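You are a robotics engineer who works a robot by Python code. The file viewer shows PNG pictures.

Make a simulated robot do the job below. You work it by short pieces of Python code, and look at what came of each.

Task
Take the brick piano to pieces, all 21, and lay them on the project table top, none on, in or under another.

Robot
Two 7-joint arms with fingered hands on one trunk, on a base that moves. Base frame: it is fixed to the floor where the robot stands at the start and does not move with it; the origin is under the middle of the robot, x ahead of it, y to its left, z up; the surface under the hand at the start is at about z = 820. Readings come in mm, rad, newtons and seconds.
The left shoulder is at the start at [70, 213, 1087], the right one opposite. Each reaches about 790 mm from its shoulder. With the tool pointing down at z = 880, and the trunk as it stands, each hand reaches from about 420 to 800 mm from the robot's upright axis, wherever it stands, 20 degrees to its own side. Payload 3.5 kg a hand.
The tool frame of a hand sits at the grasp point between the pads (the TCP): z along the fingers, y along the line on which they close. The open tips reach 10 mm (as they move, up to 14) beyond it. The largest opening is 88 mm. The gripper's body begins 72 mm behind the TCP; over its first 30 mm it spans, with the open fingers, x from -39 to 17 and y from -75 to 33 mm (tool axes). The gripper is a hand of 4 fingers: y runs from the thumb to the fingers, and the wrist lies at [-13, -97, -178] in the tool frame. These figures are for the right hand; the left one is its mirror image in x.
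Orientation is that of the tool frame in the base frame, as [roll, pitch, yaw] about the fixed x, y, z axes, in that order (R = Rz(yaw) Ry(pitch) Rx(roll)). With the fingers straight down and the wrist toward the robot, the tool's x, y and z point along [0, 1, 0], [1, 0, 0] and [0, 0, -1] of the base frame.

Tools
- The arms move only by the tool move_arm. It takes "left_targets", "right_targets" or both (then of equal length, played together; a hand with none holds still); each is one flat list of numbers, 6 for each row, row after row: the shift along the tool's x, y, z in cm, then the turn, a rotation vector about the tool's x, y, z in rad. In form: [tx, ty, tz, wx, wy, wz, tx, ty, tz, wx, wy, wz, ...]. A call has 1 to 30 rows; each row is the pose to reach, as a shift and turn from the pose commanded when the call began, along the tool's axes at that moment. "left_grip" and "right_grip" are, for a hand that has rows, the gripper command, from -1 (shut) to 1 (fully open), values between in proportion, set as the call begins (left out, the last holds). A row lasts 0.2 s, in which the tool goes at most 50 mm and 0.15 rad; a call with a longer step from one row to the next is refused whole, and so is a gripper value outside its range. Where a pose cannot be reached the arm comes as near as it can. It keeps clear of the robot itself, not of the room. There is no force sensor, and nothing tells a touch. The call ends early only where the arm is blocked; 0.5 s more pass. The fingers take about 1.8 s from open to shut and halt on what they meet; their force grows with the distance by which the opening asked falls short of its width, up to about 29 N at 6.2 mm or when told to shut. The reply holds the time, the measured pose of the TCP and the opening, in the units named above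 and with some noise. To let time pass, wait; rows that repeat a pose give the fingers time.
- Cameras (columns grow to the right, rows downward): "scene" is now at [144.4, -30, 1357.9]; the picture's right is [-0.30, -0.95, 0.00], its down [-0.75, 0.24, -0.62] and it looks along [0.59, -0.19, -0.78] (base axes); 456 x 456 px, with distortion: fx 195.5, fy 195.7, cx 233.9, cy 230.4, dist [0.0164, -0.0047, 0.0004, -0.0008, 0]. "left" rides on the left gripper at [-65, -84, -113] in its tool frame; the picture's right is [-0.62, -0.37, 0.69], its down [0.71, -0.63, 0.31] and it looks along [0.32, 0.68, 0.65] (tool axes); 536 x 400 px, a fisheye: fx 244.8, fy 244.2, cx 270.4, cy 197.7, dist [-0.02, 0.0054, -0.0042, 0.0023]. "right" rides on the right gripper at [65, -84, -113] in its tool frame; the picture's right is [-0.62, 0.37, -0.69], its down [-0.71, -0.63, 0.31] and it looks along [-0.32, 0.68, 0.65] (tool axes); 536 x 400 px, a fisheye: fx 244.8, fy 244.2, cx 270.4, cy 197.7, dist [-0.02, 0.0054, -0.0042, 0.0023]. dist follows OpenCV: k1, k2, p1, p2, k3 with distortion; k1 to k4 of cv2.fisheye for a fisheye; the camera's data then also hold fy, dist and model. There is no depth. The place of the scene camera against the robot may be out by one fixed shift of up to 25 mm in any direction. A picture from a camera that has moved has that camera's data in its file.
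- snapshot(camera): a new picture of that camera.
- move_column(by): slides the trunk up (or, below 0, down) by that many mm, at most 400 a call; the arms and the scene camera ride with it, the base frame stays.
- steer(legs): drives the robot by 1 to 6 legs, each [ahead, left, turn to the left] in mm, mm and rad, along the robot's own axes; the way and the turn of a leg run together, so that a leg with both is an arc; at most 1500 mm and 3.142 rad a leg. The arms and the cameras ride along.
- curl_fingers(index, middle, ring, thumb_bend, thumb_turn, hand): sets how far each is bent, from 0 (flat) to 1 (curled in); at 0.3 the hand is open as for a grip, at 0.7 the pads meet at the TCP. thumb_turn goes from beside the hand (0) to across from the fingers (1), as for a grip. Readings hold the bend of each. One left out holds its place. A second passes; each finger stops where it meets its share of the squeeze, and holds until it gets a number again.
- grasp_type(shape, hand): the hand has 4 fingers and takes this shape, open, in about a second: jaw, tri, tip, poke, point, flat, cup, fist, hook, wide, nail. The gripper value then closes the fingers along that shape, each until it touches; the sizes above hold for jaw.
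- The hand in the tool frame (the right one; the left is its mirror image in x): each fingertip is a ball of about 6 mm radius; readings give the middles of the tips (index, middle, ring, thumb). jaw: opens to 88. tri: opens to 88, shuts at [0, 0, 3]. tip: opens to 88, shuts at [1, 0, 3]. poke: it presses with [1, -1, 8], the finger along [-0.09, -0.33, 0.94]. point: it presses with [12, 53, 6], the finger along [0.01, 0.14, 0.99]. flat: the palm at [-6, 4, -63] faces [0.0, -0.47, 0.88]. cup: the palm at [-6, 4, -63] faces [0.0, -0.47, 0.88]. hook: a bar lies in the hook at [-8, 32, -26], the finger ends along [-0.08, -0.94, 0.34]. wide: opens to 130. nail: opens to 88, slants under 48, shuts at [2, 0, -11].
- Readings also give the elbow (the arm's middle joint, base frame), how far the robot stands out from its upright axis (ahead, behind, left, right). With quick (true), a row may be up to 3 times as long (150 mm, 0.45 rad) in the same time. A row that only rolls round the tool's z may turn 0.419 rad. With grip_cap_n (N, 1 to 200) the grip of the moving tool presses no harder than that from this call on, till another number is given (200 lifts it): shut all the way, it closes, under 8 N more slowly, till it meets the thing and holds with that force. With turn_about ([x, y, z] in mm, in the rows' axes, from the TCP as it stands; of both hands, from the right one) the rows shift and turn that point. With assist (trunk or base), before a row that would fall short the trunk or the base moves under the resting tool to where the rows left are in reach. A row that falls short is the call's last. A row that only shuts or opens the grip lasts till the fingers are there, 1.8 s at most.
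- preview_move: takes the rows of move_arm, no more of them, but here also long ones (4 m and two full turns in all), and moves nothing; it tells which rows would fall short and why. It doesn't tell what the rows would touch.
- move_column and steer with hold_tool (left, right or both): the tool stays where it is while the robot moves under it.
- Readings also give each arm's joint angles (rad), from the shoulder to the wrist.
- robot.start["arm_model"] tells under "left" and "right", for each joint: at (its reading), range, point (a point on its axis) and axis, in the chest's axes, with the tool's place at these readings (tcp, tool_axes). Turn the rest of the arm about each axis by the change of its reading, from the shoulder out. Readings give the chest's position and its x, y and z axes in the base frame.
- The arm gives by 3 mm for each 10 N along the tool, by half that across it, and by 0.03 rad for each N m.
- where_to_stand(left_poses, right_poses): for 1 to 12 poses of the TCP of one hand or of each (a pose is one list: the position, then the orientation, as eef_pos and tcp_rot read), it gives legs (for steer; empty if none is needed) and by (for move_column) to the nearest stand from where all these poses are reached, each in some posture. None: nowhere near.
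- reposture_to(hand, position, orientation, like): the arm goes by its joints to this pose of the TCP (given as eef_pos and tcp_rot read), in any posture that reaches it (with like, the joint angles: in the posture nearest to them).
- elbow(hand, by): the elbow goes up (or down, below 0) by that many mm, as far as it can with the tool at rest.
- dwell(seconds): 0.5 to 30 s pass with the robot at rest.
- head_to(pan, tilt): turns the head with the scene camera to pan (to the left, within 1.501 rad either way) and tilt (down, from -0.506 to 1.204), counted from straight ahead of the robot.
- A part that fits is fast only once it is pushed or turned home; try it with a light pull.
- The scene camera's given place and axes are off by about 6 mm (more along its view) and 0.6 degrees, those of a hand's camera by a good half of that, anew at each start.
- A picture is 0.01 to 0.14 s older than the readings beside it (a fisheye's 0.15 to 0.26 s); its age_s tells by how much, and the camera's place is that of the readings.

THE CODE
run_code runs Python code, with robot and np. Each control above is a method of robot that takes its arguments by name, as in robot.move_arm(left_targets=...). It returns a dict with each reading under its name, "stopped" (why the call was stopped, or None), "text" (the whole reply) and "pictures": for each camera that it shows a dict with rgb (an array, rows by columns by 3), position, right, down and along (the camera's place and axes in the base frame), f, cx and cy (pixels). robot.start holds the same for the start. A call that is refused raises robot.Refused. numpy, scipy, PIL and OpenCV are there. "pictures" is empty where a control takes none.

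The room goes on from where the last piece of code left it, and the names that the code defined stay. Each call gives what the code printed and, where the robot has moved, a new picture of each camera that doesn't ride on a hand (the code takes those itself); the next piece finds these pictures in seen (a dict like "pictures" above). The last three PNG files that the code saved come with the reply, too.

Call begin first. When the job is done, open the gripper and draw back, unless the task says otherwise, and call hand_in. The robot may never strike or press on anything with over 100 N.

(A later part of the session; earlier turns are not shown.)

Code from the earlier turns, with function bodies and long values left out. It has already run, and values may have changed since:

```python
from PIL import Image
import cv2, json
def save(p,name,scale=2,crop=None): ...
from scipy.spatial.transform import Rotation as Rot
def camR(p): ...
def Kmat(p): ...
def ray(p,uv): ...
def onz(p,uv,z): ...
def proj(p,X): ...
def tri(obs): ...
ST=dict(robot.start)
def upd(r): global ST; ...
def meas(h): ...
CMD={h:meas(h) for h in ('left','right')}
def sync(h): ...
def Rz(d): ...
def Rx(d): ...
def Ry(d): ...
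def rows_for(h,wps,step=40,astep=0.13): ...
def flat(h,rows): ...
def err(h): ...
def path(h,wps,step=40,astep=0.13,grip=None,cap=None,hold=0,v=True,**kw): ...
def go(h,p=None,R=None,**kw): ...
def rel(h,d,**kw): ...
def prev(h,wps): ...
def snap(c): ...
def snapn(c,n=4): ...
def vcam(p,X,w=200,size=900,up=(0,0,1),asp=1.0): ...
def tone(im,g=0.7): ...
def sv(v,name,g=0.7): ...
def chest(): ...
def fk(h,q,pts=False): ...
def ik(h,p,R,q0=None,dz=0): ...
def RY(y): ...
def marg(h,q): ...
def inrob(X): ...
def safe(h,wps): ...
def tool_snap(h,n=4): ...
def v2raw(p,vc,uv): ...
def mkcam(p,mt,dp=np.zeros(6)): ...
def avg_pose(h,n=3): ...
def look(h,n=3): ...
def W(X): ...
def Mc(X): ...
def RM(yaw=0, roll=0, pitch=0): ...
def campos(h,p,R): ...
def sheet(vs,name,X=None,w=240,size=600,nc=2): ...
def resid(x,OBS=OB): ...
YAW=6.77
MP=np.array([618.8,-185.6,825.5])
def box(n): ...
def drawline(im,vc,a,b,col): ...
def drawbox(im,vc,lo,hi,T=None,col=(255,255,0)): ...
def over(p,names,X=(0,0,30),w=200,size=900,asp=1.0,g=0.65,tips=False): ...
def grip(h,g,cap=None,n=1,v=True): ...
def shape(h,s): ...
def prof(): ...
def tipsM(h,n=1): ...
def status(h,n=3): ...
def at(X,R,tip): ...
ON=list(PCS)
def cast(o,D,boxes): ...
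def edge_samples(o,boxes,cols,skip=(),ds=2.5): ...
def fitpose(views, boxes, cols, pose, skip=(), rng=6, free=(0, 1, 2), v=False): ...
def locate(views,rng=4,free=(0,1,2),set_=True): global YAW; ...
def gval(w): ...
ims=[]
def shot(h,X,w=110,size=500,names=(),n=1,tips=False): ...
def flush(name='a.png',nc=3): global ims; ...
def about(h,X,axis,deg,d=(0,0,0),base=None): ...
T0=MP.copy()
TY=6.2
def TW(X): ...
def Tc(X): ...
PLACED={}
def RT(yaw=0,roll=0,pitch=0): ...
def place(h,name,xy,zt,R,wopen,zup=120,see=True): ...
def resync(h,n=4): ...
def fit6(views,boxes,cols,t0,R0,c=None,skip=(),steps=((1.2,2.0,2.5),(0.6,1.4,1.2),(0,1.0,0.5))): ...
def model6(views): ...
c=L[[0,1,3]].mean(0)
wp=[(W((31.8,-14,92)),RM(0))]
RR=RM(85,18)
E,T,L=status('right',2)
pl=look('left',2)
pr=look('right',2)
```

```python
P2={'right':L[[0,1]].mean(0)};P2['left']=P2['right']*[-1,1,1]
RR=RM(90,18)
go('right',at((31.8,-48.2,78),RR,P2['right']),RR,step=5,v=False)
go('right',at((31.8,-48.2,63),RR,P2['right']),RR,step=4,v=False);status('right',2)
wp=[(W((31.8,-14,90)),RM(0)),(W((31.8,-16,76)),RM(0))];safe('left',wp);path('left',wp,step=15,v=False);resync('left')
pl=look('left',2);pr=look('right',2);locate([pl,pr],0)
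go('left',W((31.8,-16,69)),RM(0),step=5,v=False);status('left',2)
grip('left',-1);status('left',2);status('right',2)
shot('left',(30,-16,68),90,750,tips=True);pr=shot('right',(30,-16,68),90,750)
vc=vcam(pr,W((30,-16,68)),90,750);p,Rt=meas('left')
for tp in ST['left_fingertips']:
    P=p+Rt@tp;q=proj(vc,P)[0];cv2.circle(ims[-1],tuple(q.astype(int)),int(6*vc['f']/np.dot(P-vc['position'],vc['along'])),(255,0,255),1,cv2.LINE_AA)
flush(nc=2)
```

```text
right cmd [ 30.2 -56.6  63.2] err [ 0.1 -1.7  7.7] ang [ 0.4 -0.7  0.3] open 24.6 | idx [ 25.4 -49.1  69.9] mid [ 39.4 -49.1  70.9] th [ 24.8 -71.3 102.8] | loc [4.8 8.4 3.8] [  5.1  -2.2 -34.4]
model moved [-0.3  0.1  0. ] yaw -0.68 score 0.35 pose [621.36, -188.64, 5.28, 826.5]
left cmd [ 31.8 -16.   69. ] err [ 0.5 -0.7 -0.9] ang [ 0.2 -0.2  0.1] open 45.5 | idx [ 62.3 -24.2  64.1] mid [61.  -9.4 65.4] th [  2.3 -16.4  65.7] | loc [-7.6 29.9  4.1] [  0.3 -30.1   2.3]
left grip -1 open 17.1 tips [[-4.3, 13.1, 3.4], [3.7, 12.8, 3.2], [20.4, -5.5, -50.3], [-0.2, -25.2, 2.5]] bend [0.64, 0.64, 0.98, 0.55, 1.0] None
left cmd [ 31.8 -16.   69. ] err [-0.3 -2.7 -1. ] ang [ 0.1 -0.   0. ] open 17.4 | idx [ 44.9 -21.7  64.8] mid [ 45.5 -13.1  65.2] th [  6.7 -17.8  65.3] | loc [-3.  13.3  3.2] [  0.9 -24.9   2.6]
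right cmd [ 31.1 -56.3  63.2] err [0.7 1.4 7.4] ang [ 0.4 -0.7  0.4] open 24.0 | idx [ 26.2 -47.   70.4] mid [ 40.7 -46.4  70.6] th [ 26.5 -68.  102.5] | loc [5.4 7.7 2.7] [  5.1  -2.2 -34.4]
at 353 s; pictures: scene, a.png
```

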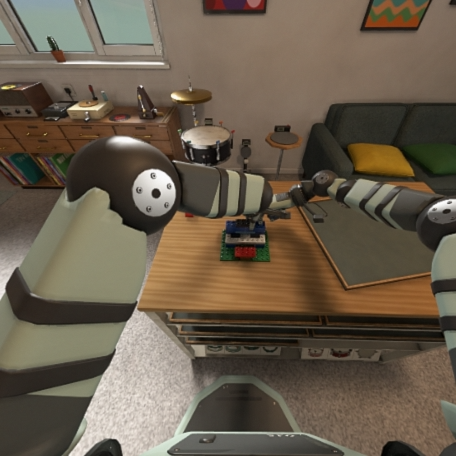

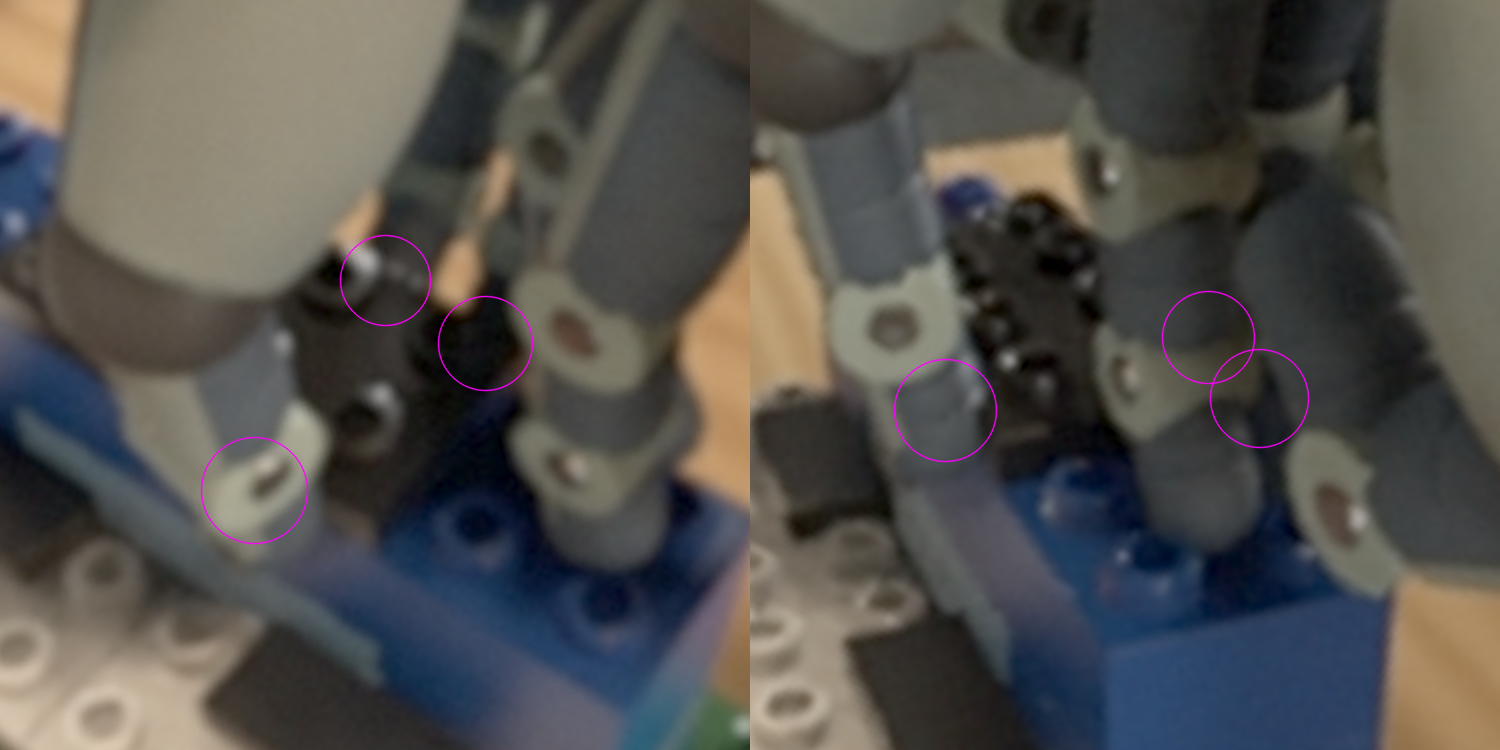

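```python
def check(names=('base','lid','whiteL','w2R'),X=(10,0,40),w=190,fit=True,n=1):
    pl=look('left',n);pr=look('right',n)
    t,R=model6([pl,pr]) if fit else (MP,Rz(YAW))
    for p in (pl,pr):
        vc=vcam(p,W(X),w,750);im=np.ascontiguousarray(tone(vc['rgb'],0.6))
        for n_ in names: drawbox(im,vc,*box(n_),T=lambda X:X@R.T+t)
        ims.append(im)
    for h in ('left','right'):
        p,Rt=meas(h);print(h,((np.array(ST[h+'_fingertips'])@Rt.T+p-t)@R)[[0,1,3]].round(1).tolist())
    return t,R
check();flush(nc=2)
```

```text
shift [-3.7  1.2 -0.5] rot [-0.5 -0.4  0.2] score 0.43
left [[49.3, -24.1, 64.6], [50.0, -7.6, 65.6], [11.9, -18.1, 67.6]]
right [[29.7, -46.1, 70.4], [44.2, -48.5, 69.9], [32.4, -72.1, 102.4]]
at 354 s; pictures: scene, a.png
```

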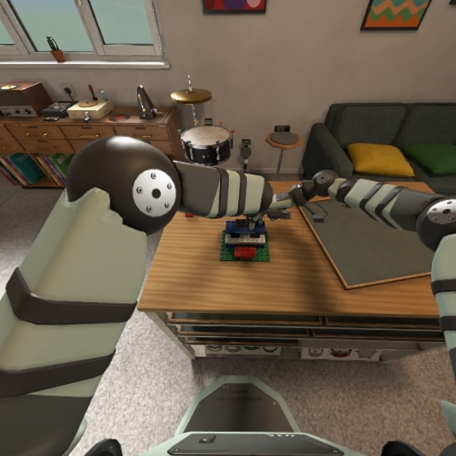

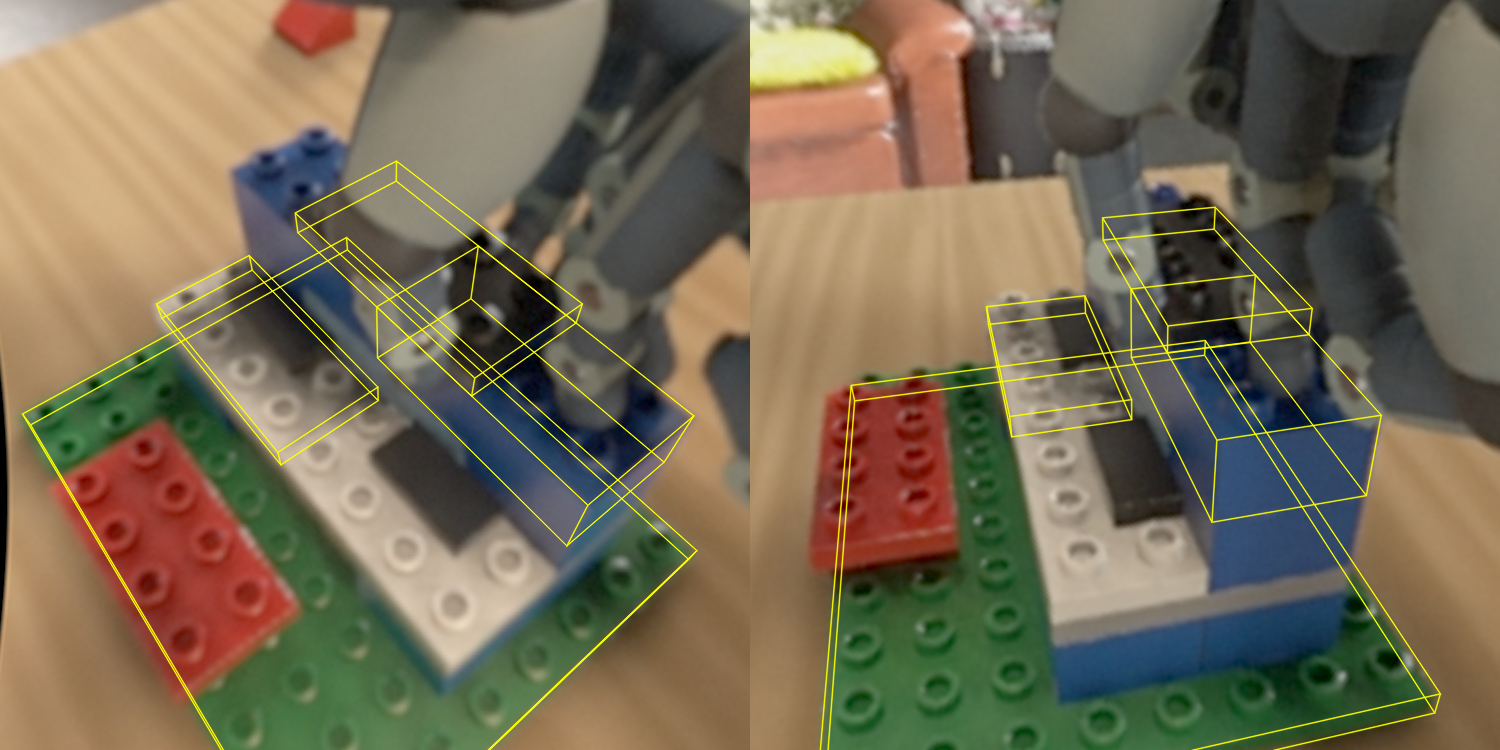

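```python
MP[:]=W((-3.7,1.2,0))
b0=CMD['left']
for a in (-3,-6,-9):
    go('left',*about('left',(32,32,63.6),(1,0,0),a,base=b0),astep=0.06,v=False);print(a);status('left',1);status('right',1);shot('left',(30,-10,65));shot('right',(30,-10,60),110)
flush(nc=2)
```

```text
-3
left cmd [ 35.5 -16.8  71.6] err [ 0.4 -0.3 -3.1] ang [ 0.2 -0.   0.5] open 17.0 | idx [ 48.8 -20.7  64.6] mid [ 50.2 -10.4  64.7] th [ 12.3 -13.4  66.2] | loc [-3.4 12.9  4.1] [  4.1 -23.6   2.1]
right cmd [ 34.8 -57.5  63.2] err [ 0.1 -0.8  5.7] ang [ 0.4 -0.6  0.3] open 24.4 | idx [ 30.3 -50.1  69.1] mid [ 46.2 -49.4  68.3] th [ 29.7 -71.4 100.8] | loc [4.5 8.  2.4] [  5.1  -2.2 -34.4]
-6
left cmd [ 35.5 -16.4  74.1] err [ 0.4  0.1 -3.5] ang [ 0.1 -0.1  0. ] open 17.5 | idx [ 48.8 -20.1  66.9] mid [50.3 -5.1 65.5] th [ 11.8 -13.7  67.6] | loc [-3.4 12.9  4.1] [  2.9 -24.1   2.7]
right cmd [ 34.8 -57.5  63.2] err [1.6 0.2 8. ] ang [ 0.5 -0.6  0.3] open 24.9 | idx [ 32.1 -47.9  70.5] mid [ 44.9 -48.   70.6] th [ 31.2 -70.4 103.1] | loc [4.2 8.8 3.6] [  5.1  -2.2 -34.4]
-9
left cmd [ 35.5 -15.7  76.6] err [-0.7  0.8 -1.6] ang [ 0.2 -0.1  0.1] open 0.0 | idx [ 33.5 -23.1  74.6] mid [30.2 -6.7 75.3] th [ 31.6 -14.9  76.1] | loc [-8.  -1.3  1.6] [-0.1 -3.2 -1.1]
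right cmd [ 34.8 -57.5  63.2] err [-0.  -0.2  7.4] ang [ 0.4 -0.5  0.3] open 24.7 | idx [ 29.8 -48.3  70.8] mid [ 41.8 -46.9  70.3] th [ 29.6 -70.8 102.5] | loc [4.8 9.1 2.8] [  5.1  -2.2 -34.4]
at 363 s; pictures: scene, a.png
```

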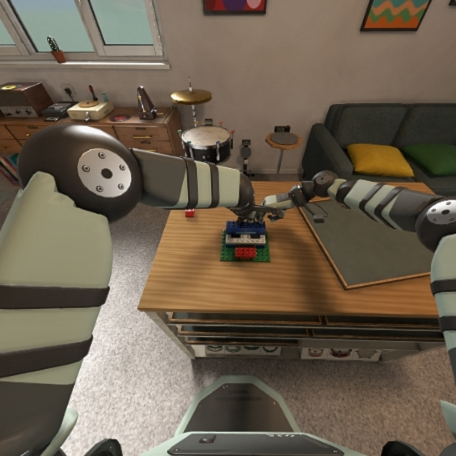

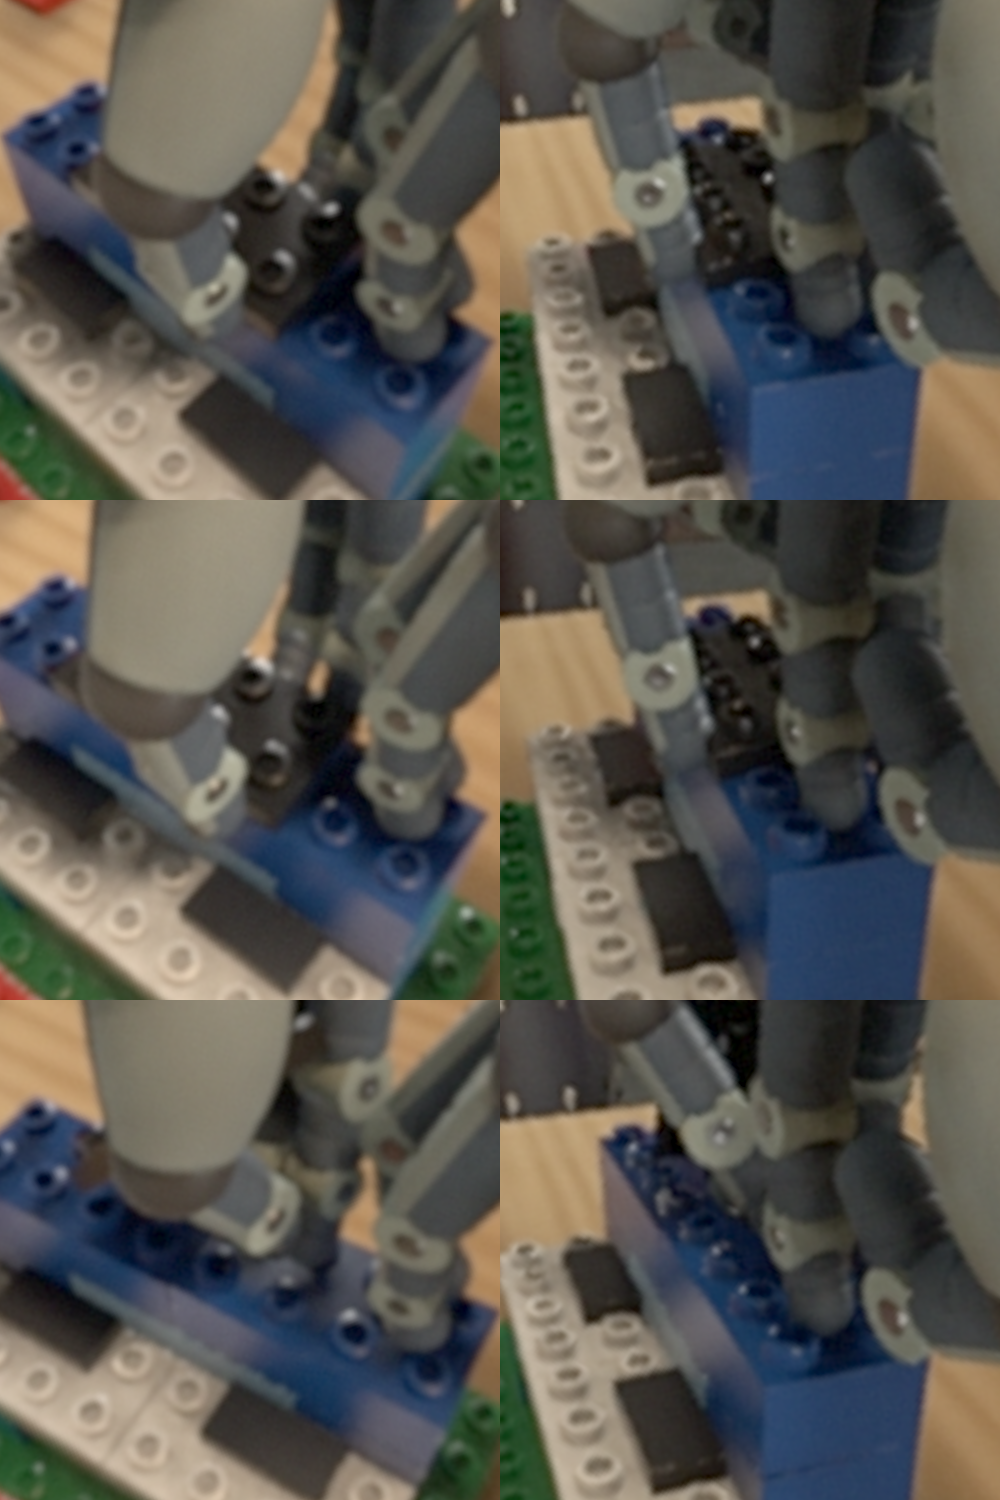

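```python
pl=look('left',2);pr=look('right',2)
ims.append(over(pl,[],(30,10,90),170,750,g=0.5,tips=True));ims.append(over(pr,[],(30,10,90),170,750,g=0.5));flush(nc=2)
sv(vcam(snap('scene'),W((20,0,60)),400,800),'b.png',0.6)
Image.fromarray(np.hstack([tone(pl['rgb'],.6),tone(pr['rgb'],.6)])).save('c.png')
```

```text
at 365 s; pictures: scene, a.png, b.png, c.png
```

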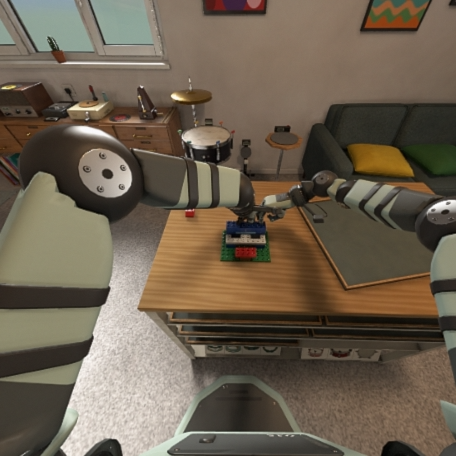

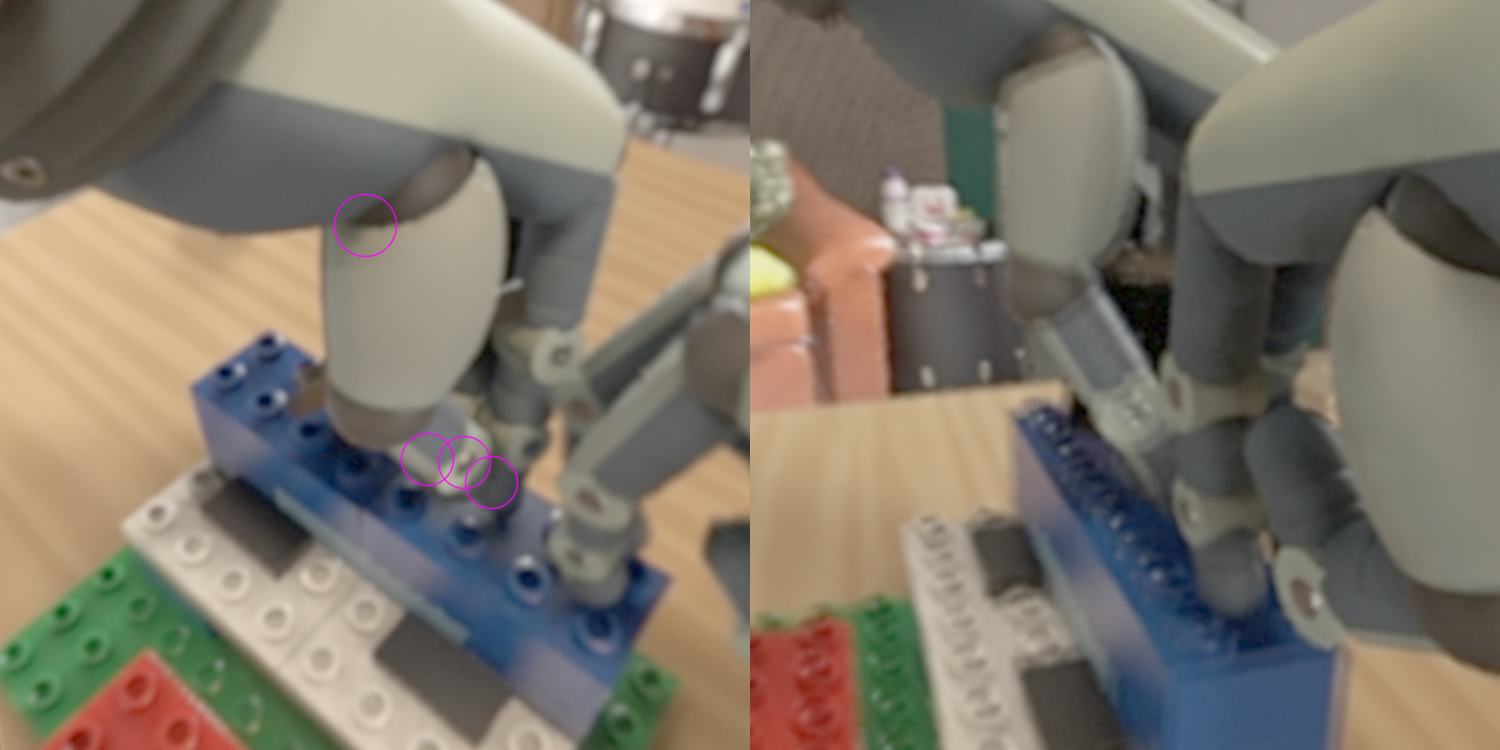

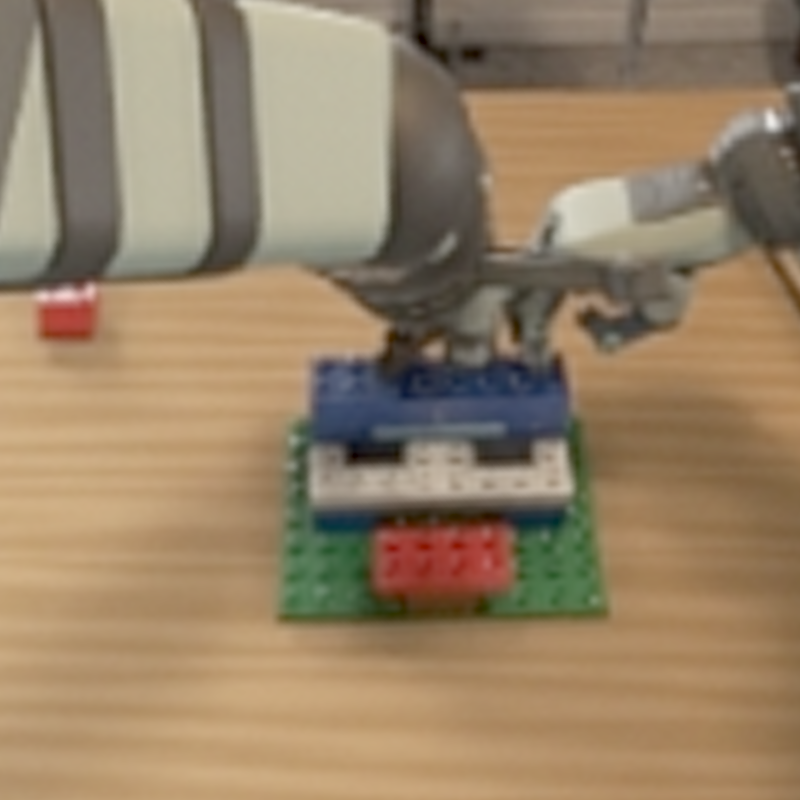

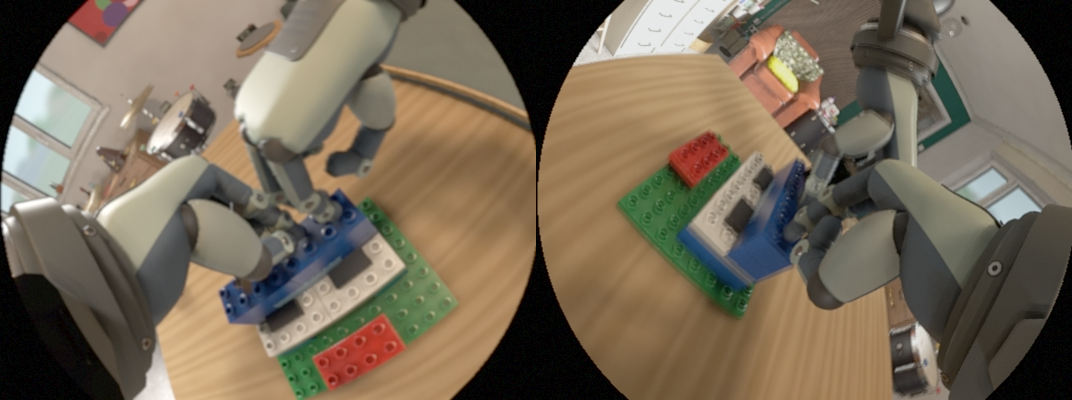

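```python
for w_ in (12,22,30,37):
    grip('left',gval(w_),n=2);shot('right',(30,10,80),120);shot('left',(30,10,75),130)
flush(nc=4)
```

```text
left grip -0.7272727272727273 open 12.8 tips [[-7.4, 15.1, 2.0], [7.2, 10.9, 3.2], [20.9, -6.1, -47.3], [-0.4, -13.0, 3.0]] bend [0.62, 0.65, 0.95, 0.65, 1.0] None
left grip -0.5 open 21.7 tips [[-6.7, 16.1, 2.4], [7.3, 16.2, 2.5], [20.7, -5.5, -46.6], [0.1, -15.1, 1.7]] bend [0.61, 0.61, 0.95, 0.61, 1.0] None
left grip -0.31818181818181823 open 28.3 tips [[-7.2, 21.5, 4.0], [7.1, 20.8, 3.0], [20.9, -6.5, -47.5], [-0.2, -18.2, 2.1]] bend [0.56, 0.56, 0.95, 0.58, 1.0] None
left grip -0.15909090909090906 open 41.8 tips [[-8.8, 23.8, 4.7], [6.3, 25.6, 1.6], [20.9, -6.5, -47.5], [0.2, -25.6, 3.3]] bend [0.53, 0.53, 0.95, 0.45, 1.0] None
at 375 s; pictures: scene, a.png
```

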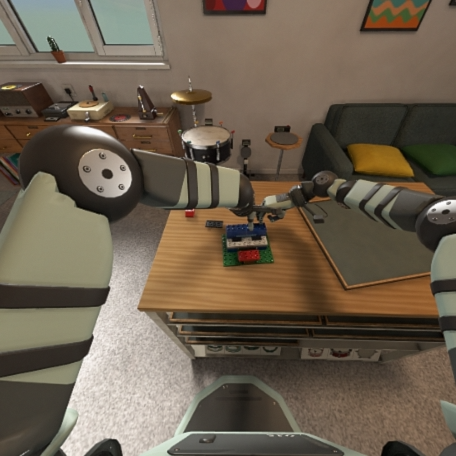

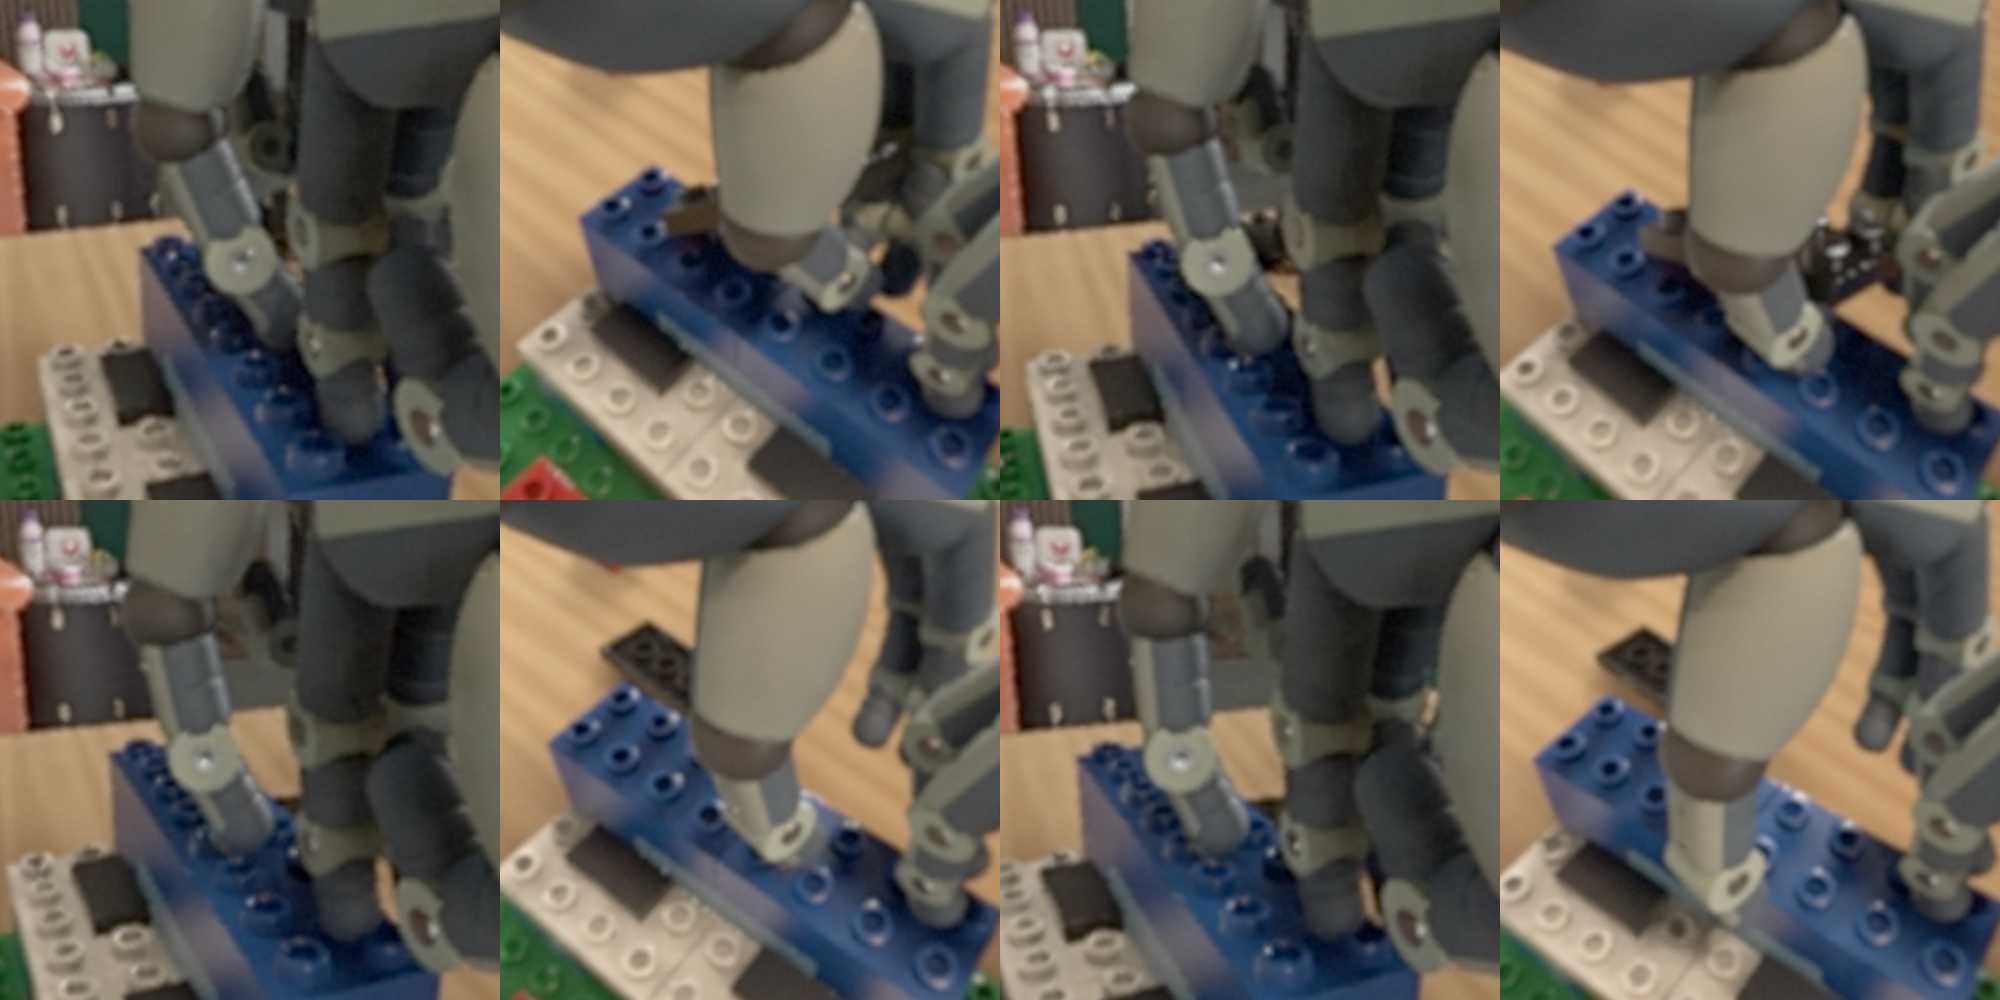

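```python
ON.remove('lid')
rel('left',(0,0,40),step=8,v=False);rel('right',(0,0,40),step=8,v=False)
go('left',W((50,120,130)),RM(-15),v=False)
go('right',W((50,-90,130)),RM(60,10),v=False);resync('right',2);resync('left',2)
pl=look('left',2);pr=look('right',2);locate([pl,pr],20)
check(('base','w2L','w2R','whiteL'),(20,30,30),300,fit=False);flush(nc=2)
```

```text
model moved [-11.7  -5.7   0. ] yaw 7.04 score 0.47 pose [606.48, -194.52, 12.32, 826.5]
left [[95.7, 99.7, 125.0], [103.0, 113.0, 128.2], [53.0, 125.9, 126.6]]
right [[51.4, -82.5, 130.4], [61.8, -90.2, 130.1], [43.6, -95.9, 166.3]]
at 387 s; pictures: scene, a.png
```

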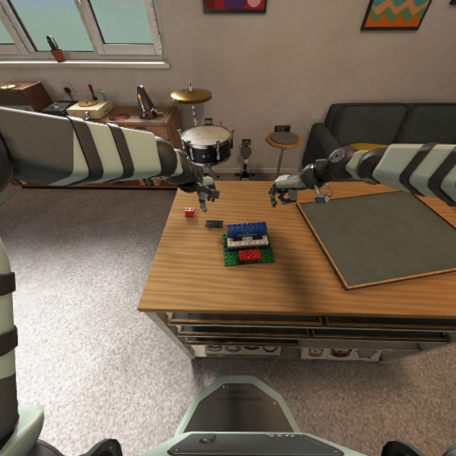

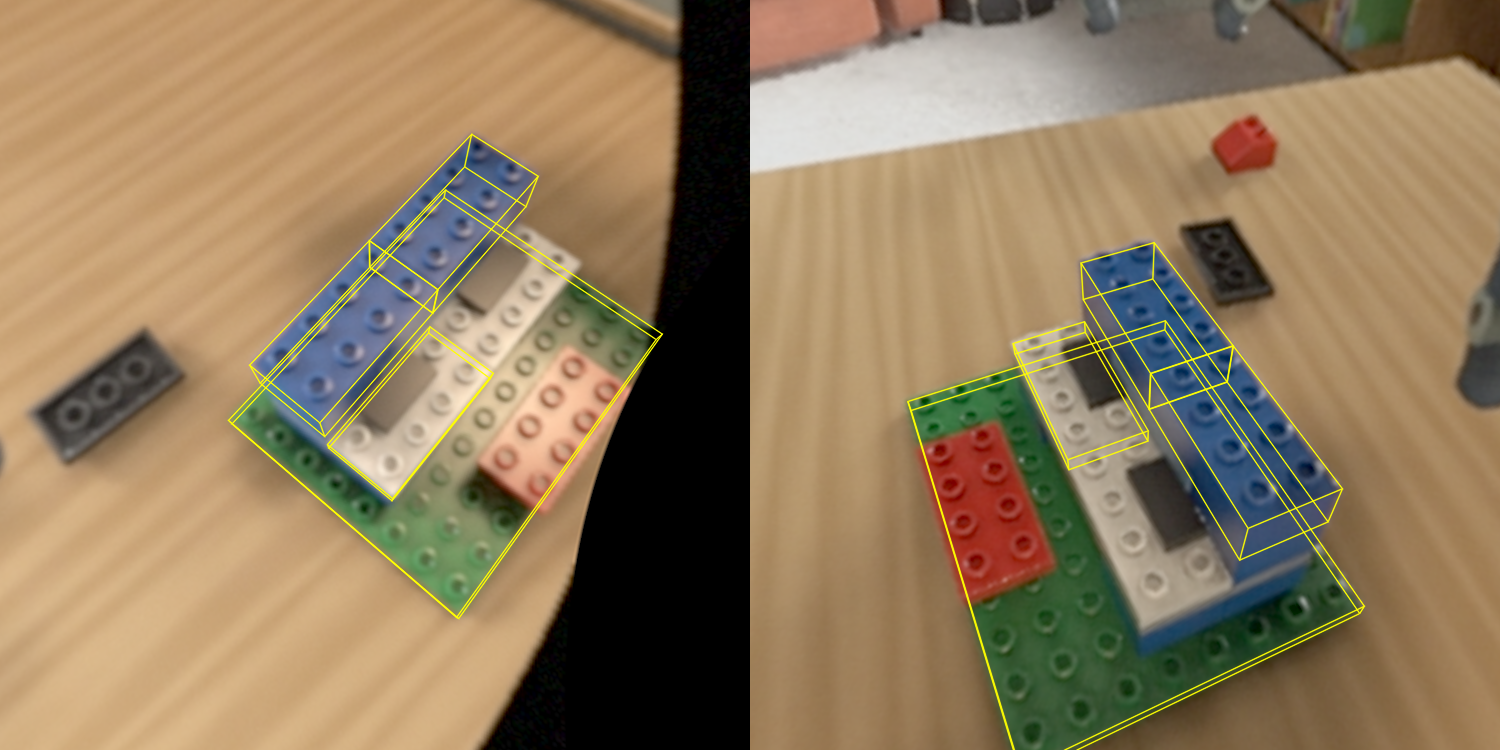

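```python
def RP(h,yaw=90,lean=18): return RM(yaw,lean) if h=='right' else RM(-yaw,-lean)
def press(h,X,Y,ztop,depth=8,R=None,tip=None,zsafe=30):
    R=RP(h) if R is None else R;tip=P2[h] if tip is None else tip
    cur=Mc(CMD[h][0]);zs=max(cur[2],ztop+zsafe+10)
    wp=[(W((cur[0],cur[1],zs)),CMD[h][1]),(at((X,Y,zs),R,tip),R),(at((X,Y,ztop+16),R,tip),R)]
    safe(h,wp);path(h,wp,step=25,v=False);resync(h,3)
    go(h,at((X,Y,ztop+7-depth),R,tip),R,step=4,v=False);status(h,1)
def both(n=2,rng=2):
    pl=look('left',n);pr=look('right',n);locate([pl,pr],rng);return pl,pr
def tipsR(tz=3): return np.array([0,0,tz])
press('right',31.8,-15.9,63.6,9)
R=RM(0,0,-12)
grip('left',gval(44),v=False)
wp=[(W((31.8,31.8,110)),R),(W((31.8,31.8,80)),R)];safe('left',wp);path('left',wp,step=25,v=False);resync('left',3)
both()
go('left',at((31.8,31.8,54.5),R,(0,0,3)),R,step=8,v=False);grip('left',gval(37),v=False);status('left',2)
grip('left',gval(20),n=2);status('left',1)
shot('left',(30,30,55));shot('right',(30,20,50),120)
b0=CMD['left']
for a in (-7,-14):
    go('left',*about('left',(15.9,32,44.5),(0,1,0),a,base=b0),astep=0.06,v=False);print(a);status('left',1);status('right',1);shot('left',(30,30,55));shot('right',(30,20,50),120)
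flush(nc=2)
```

```text
right cmd [ 30.1 -24.3  61.8] err [-0.4 -2.6  8. ] ang [ 0.5 -1.  -0.1] open 24.2 | idx [ 25.8 -18.3  69.7] mid [ 39.2 -18.4  70.4] th [ 24.1 -40.  101.6] | loc [4.  8.2 2.8] [  5.1  -2.2 -34.4]
model moved [ 0.4 -0.4  0. ] yaw 0.18 score 0.40 pose [606.93, -194.81, 12.5, 826.5]
left cmd [31.2 31.8 57.4] err [-0.3  0.8 -0.1] ang [-0.1 -0.1  0.1] open 37.2 | idx [55.8 24.7 59.3] mid [56.4 40.3 59.8] th [ 7.7 32.8 48.5] | loc [-7.9 24.7  3.3] [  0.1 -24.6   3.8]
left grip -0.5454545454545454 open 22.0 tips [[-6.7, 18.6, 4.3], [8.1, 19.4, 2.9], [21.1, -5.6, -52.0], [0.4, -19.6, 2.2]] bend [0.58, 0.58, 0.99, 0.57, 1.0] None
left cmd [31.2 31.8 57.4] err [0.1 0.8 0.8] ang [-0.1  0.1  0.1] open 24.7 | idx [49.6 24.2 58. ] mid [49.8 40.1 58.6] th [11.6 32.5 52.7] | loc [-8.4 17.9  4. ] [ -0.1 -20.4   1.3]
-7
left cmd [29.5 31.8 59.2] err [-0.2  0.7  0.7] ang [-0.3  0.2  0. ] open 23.3 | idx [47.9 24.6 61.7] mid [47.1 39.3 61.4] th [ 9.3 31.6 49.7] | loc [-7.9 18.2  4.3] [ -0.9 -22.2   3.2]
right cmd [ 29.7 -24.   61.8] err [1.6 0.5 9.4] ang [ 0.7 -1.  -0.1] open 23.9 | idx [ 27.5 -15.5  70.2] mid [ 41.6 -16.   70.3] th [ 25.6 -36.6 103. ] | loc [3.9 7.3 3.5] [  5.1  -2.2 -34.4]
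-14
left cmd [27.6 31.8 60.7] err [-1.1 -0.3  1.8] ang [-0.4  0.  -0.2] open 22.9 | idx [43.5 24.1 66.3] mid [42.7 39.7 67. ] th [ 7.3 30.9 50.6] | loc [-7.3 16.9  4.1] [ -0.7 -22.5   2.3]
right cmd [ 29.7 -24.   61.8] err [ 3.2 -1.2  8.6] ang [ 0.6 -0.9 -0.3] open 24.7 | idx [ 29.3 -14.9  69.8] mid [ 45.2 -10.7  70.5] th [ 27.2 -38.2 102.2] | loc [3.7 9.6 3.8] [  5.1  -2.2 -34.4]
at 414 s; pictures: scene, a.png
```

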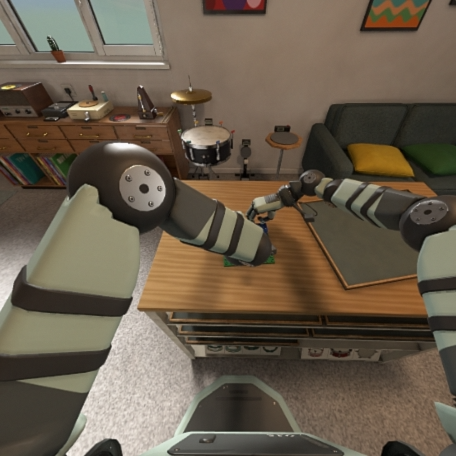

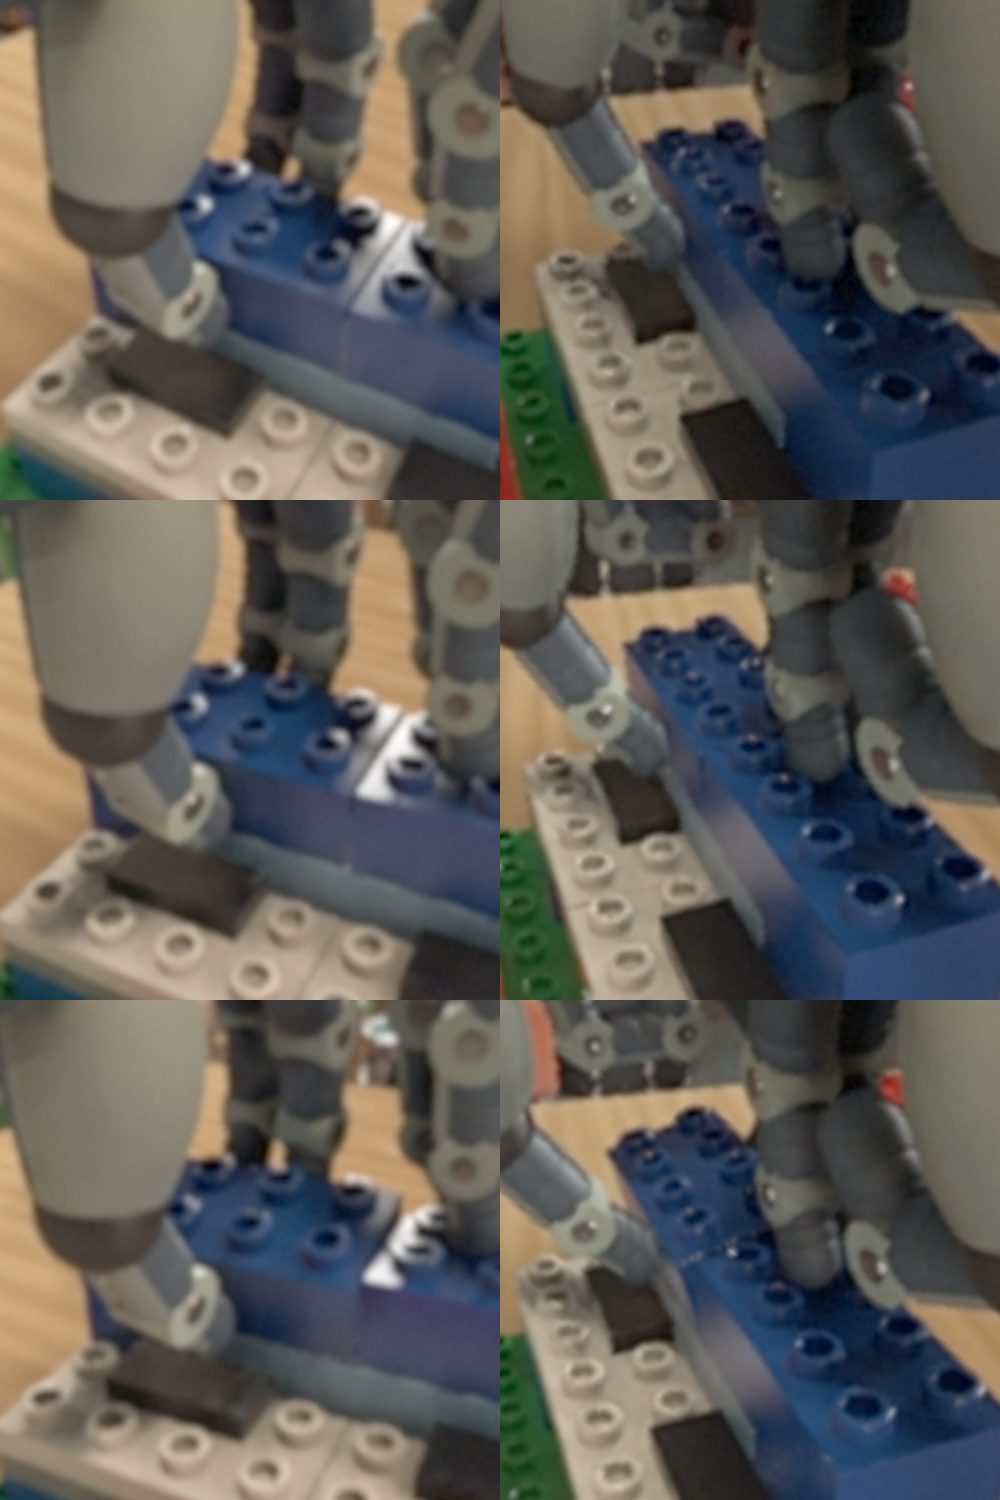

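```python
b1=CMD['left']
for dz,a in ((3,0),(7,3),(14,6)):
    go('left',*about('left',(29,32,55),(0,1,0),a,(0,0,dz),base=b1),step=2,astep=0.06,v=False);print(dz);status('left',1);shot('left',(30,30,55));shot('right',(30,20,50),120)
flush(nc=2)
```

```text
3
left cmd [27.6 31.8 63.7] err [-1.  -2.8 -1. ] ang [-0.2  0.1 -0.2] open 21.4 | idx [42.3 20.7 66.7] mid [43.6 37.3 68. ] th [ 6.7 29.1 49.7] | loc [-8.3 15.9  3.3] [  0.  -23.6   3. ]
7
left cmd [27.9 31.8 67.8] err [-1.1 -0.8 -0.8] ang [-0.3 -0.1 -0.3] open 22.1 | idx [44.9 23.9 70.3] mid [44.5 38.3 71.3] th [ 8.2 31.2 57.2] | loc [-7.  18.   4.1] [  0.  -21.    1.7]
14
left cmd [28.2 31.8 74.9] err [-0.7 -0.2  0.5] ang [ 0.1 -0.3  0.2] open 22.6 | idx [45.8 24.3 78.1] mid [45.1 39.4 78.5] th [ 9.  32.1 65.2] | loc [-7.3 18.1  3.8] [  0.5 -20.9   3.2]
at 423 s; pictures: scene, a.png
```

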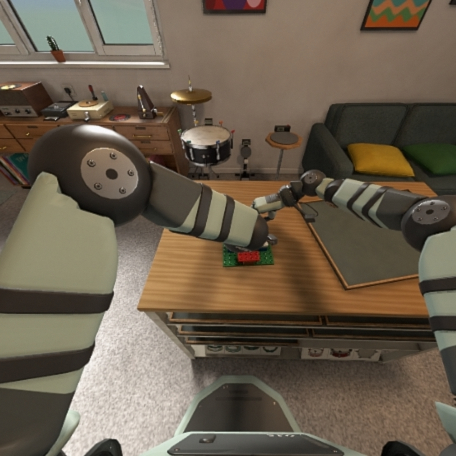

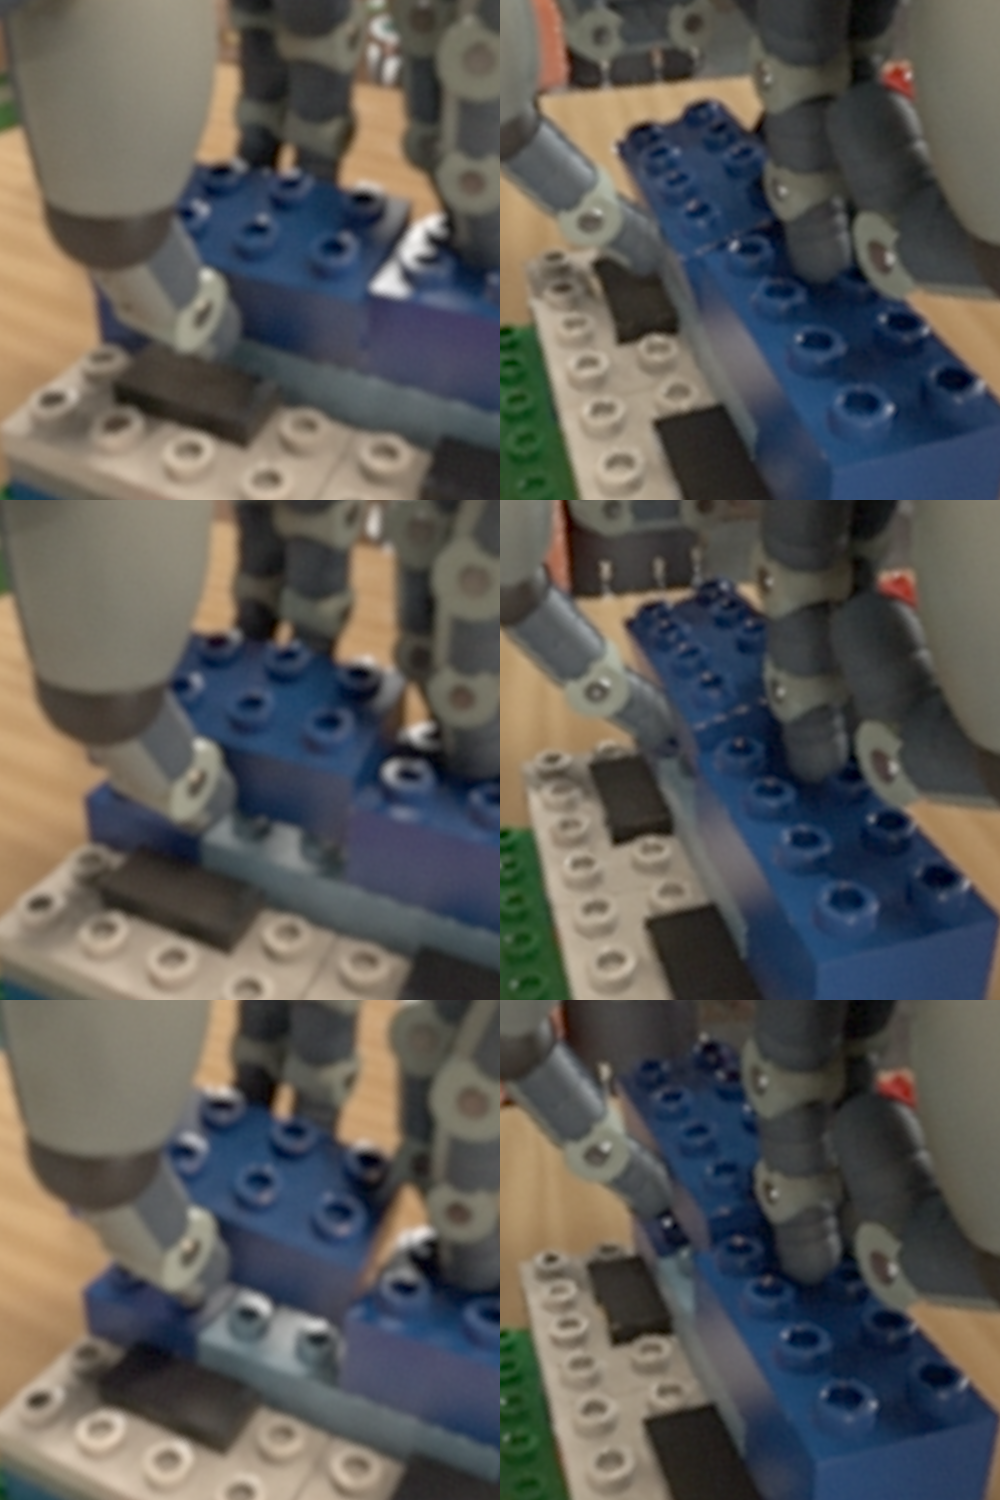

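```python
ON.remove('w2L')
def lbox(n):
    lo,hi=box(n);s=hi-lo;return np.array([-s[0]/2,-s[1]/2,0]),np.array([s[0]/2,s[1]/2,s[2]])
def relpose(n,tool):
    lo,hi=box(n);c=W(((lo[0]+hi[0])/2,(lo[1]+hi[1])/2,lo[2]));p,R=tool
    return R.T@(c-p),R.T@Rz(YAW)
def inhand(h,n,guess,other=True,fit=True):
    p=look(h,2);vs=[p]
    t=p['tcp']+p['R']@guess[0];R=p['R']@guess[1]
    if other:
        o=look('left' if h=='right' else 'right',1);d=t-o['position']
        if np.dot(d,o['along'])/np.linalg.norm(d)>0.6 and np.linalg.norm(d)<260: vs.append(o)
    sc=0
    if fit: t,R,sc=fit6(vs,[lbox(n)],['x'],t,R,steps=((0.8,1.6,2.0),(0.4,1.2,1.0),(0,1.0,0.5)))
    for v in vs:
        vc=vcam(v,t+R@[0,0,8],110,500);im=np.ascontiguousarray(tone(vc['rgb'],0.6));drawbox(im,vc,*lbox(n),T=lambda X:X@R.T+t);ims.append(im)
    g=(p['R'].T@(t-p['tcp']),p['R'].T@R)
    print('in hand: shift',g[0]-guess[0],'rot',np.degrees(Rot.from_matrix(guess[1].T@g[1]).as_rotvec()),'score %.2f'%sc)
    return g
def lay(h,n,xy,g,wopen=None,yaw=0,gap=0.8,zup=110,tipmin=6.5):
    R=Rz(TY+yaw)@g[1].T;p=TW((*xy,gap))-R@g[0]
    tz=min((p+R@np.array(t))[2] for t in ST[h+'_fingertips'])-T0[2]
    if tz<tipmin: p=p+[0,0,tipmin-tz]
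    print('tip height %.1f'%tz)
    p0=CMD[h][0].copy();p0[2]=max(p0[2],T0[2]+zup);pu=p.copy();pu[2]=T0[2]+zup
    wp=[(p0,CMD[h][1]),(pu,R),(p+[0,0,14],R)]
    safe(h,wp+[(p,R)]);path(h,wp,step=30,astep=0.1,v=False);resync(h,3)
    go(h,p,R,step=4,v=False)
    shot(h,Mc(TW((*xy,10))),110)
    grip(h,gval(wopen or 42),n=2,v=False)
    rel(h,(0,0,35),step=10,v=False)
    shot(h,Mc(TW((*xy,10))),130)
    go(h,pu,R,v=False);PLACED[n]=xy
g0=relpose('w2L',b0)
rel('left',(0,10,25),step=8,v=False)
g=inhand('left','w2L',g0);flush(nc=2)
```

```text
in hand: shift [ 1.1 -0.6  1.4] rot [ 4.1 -2.   0.3] score 0.34
at 425 s; pictures: scene, a.png
```

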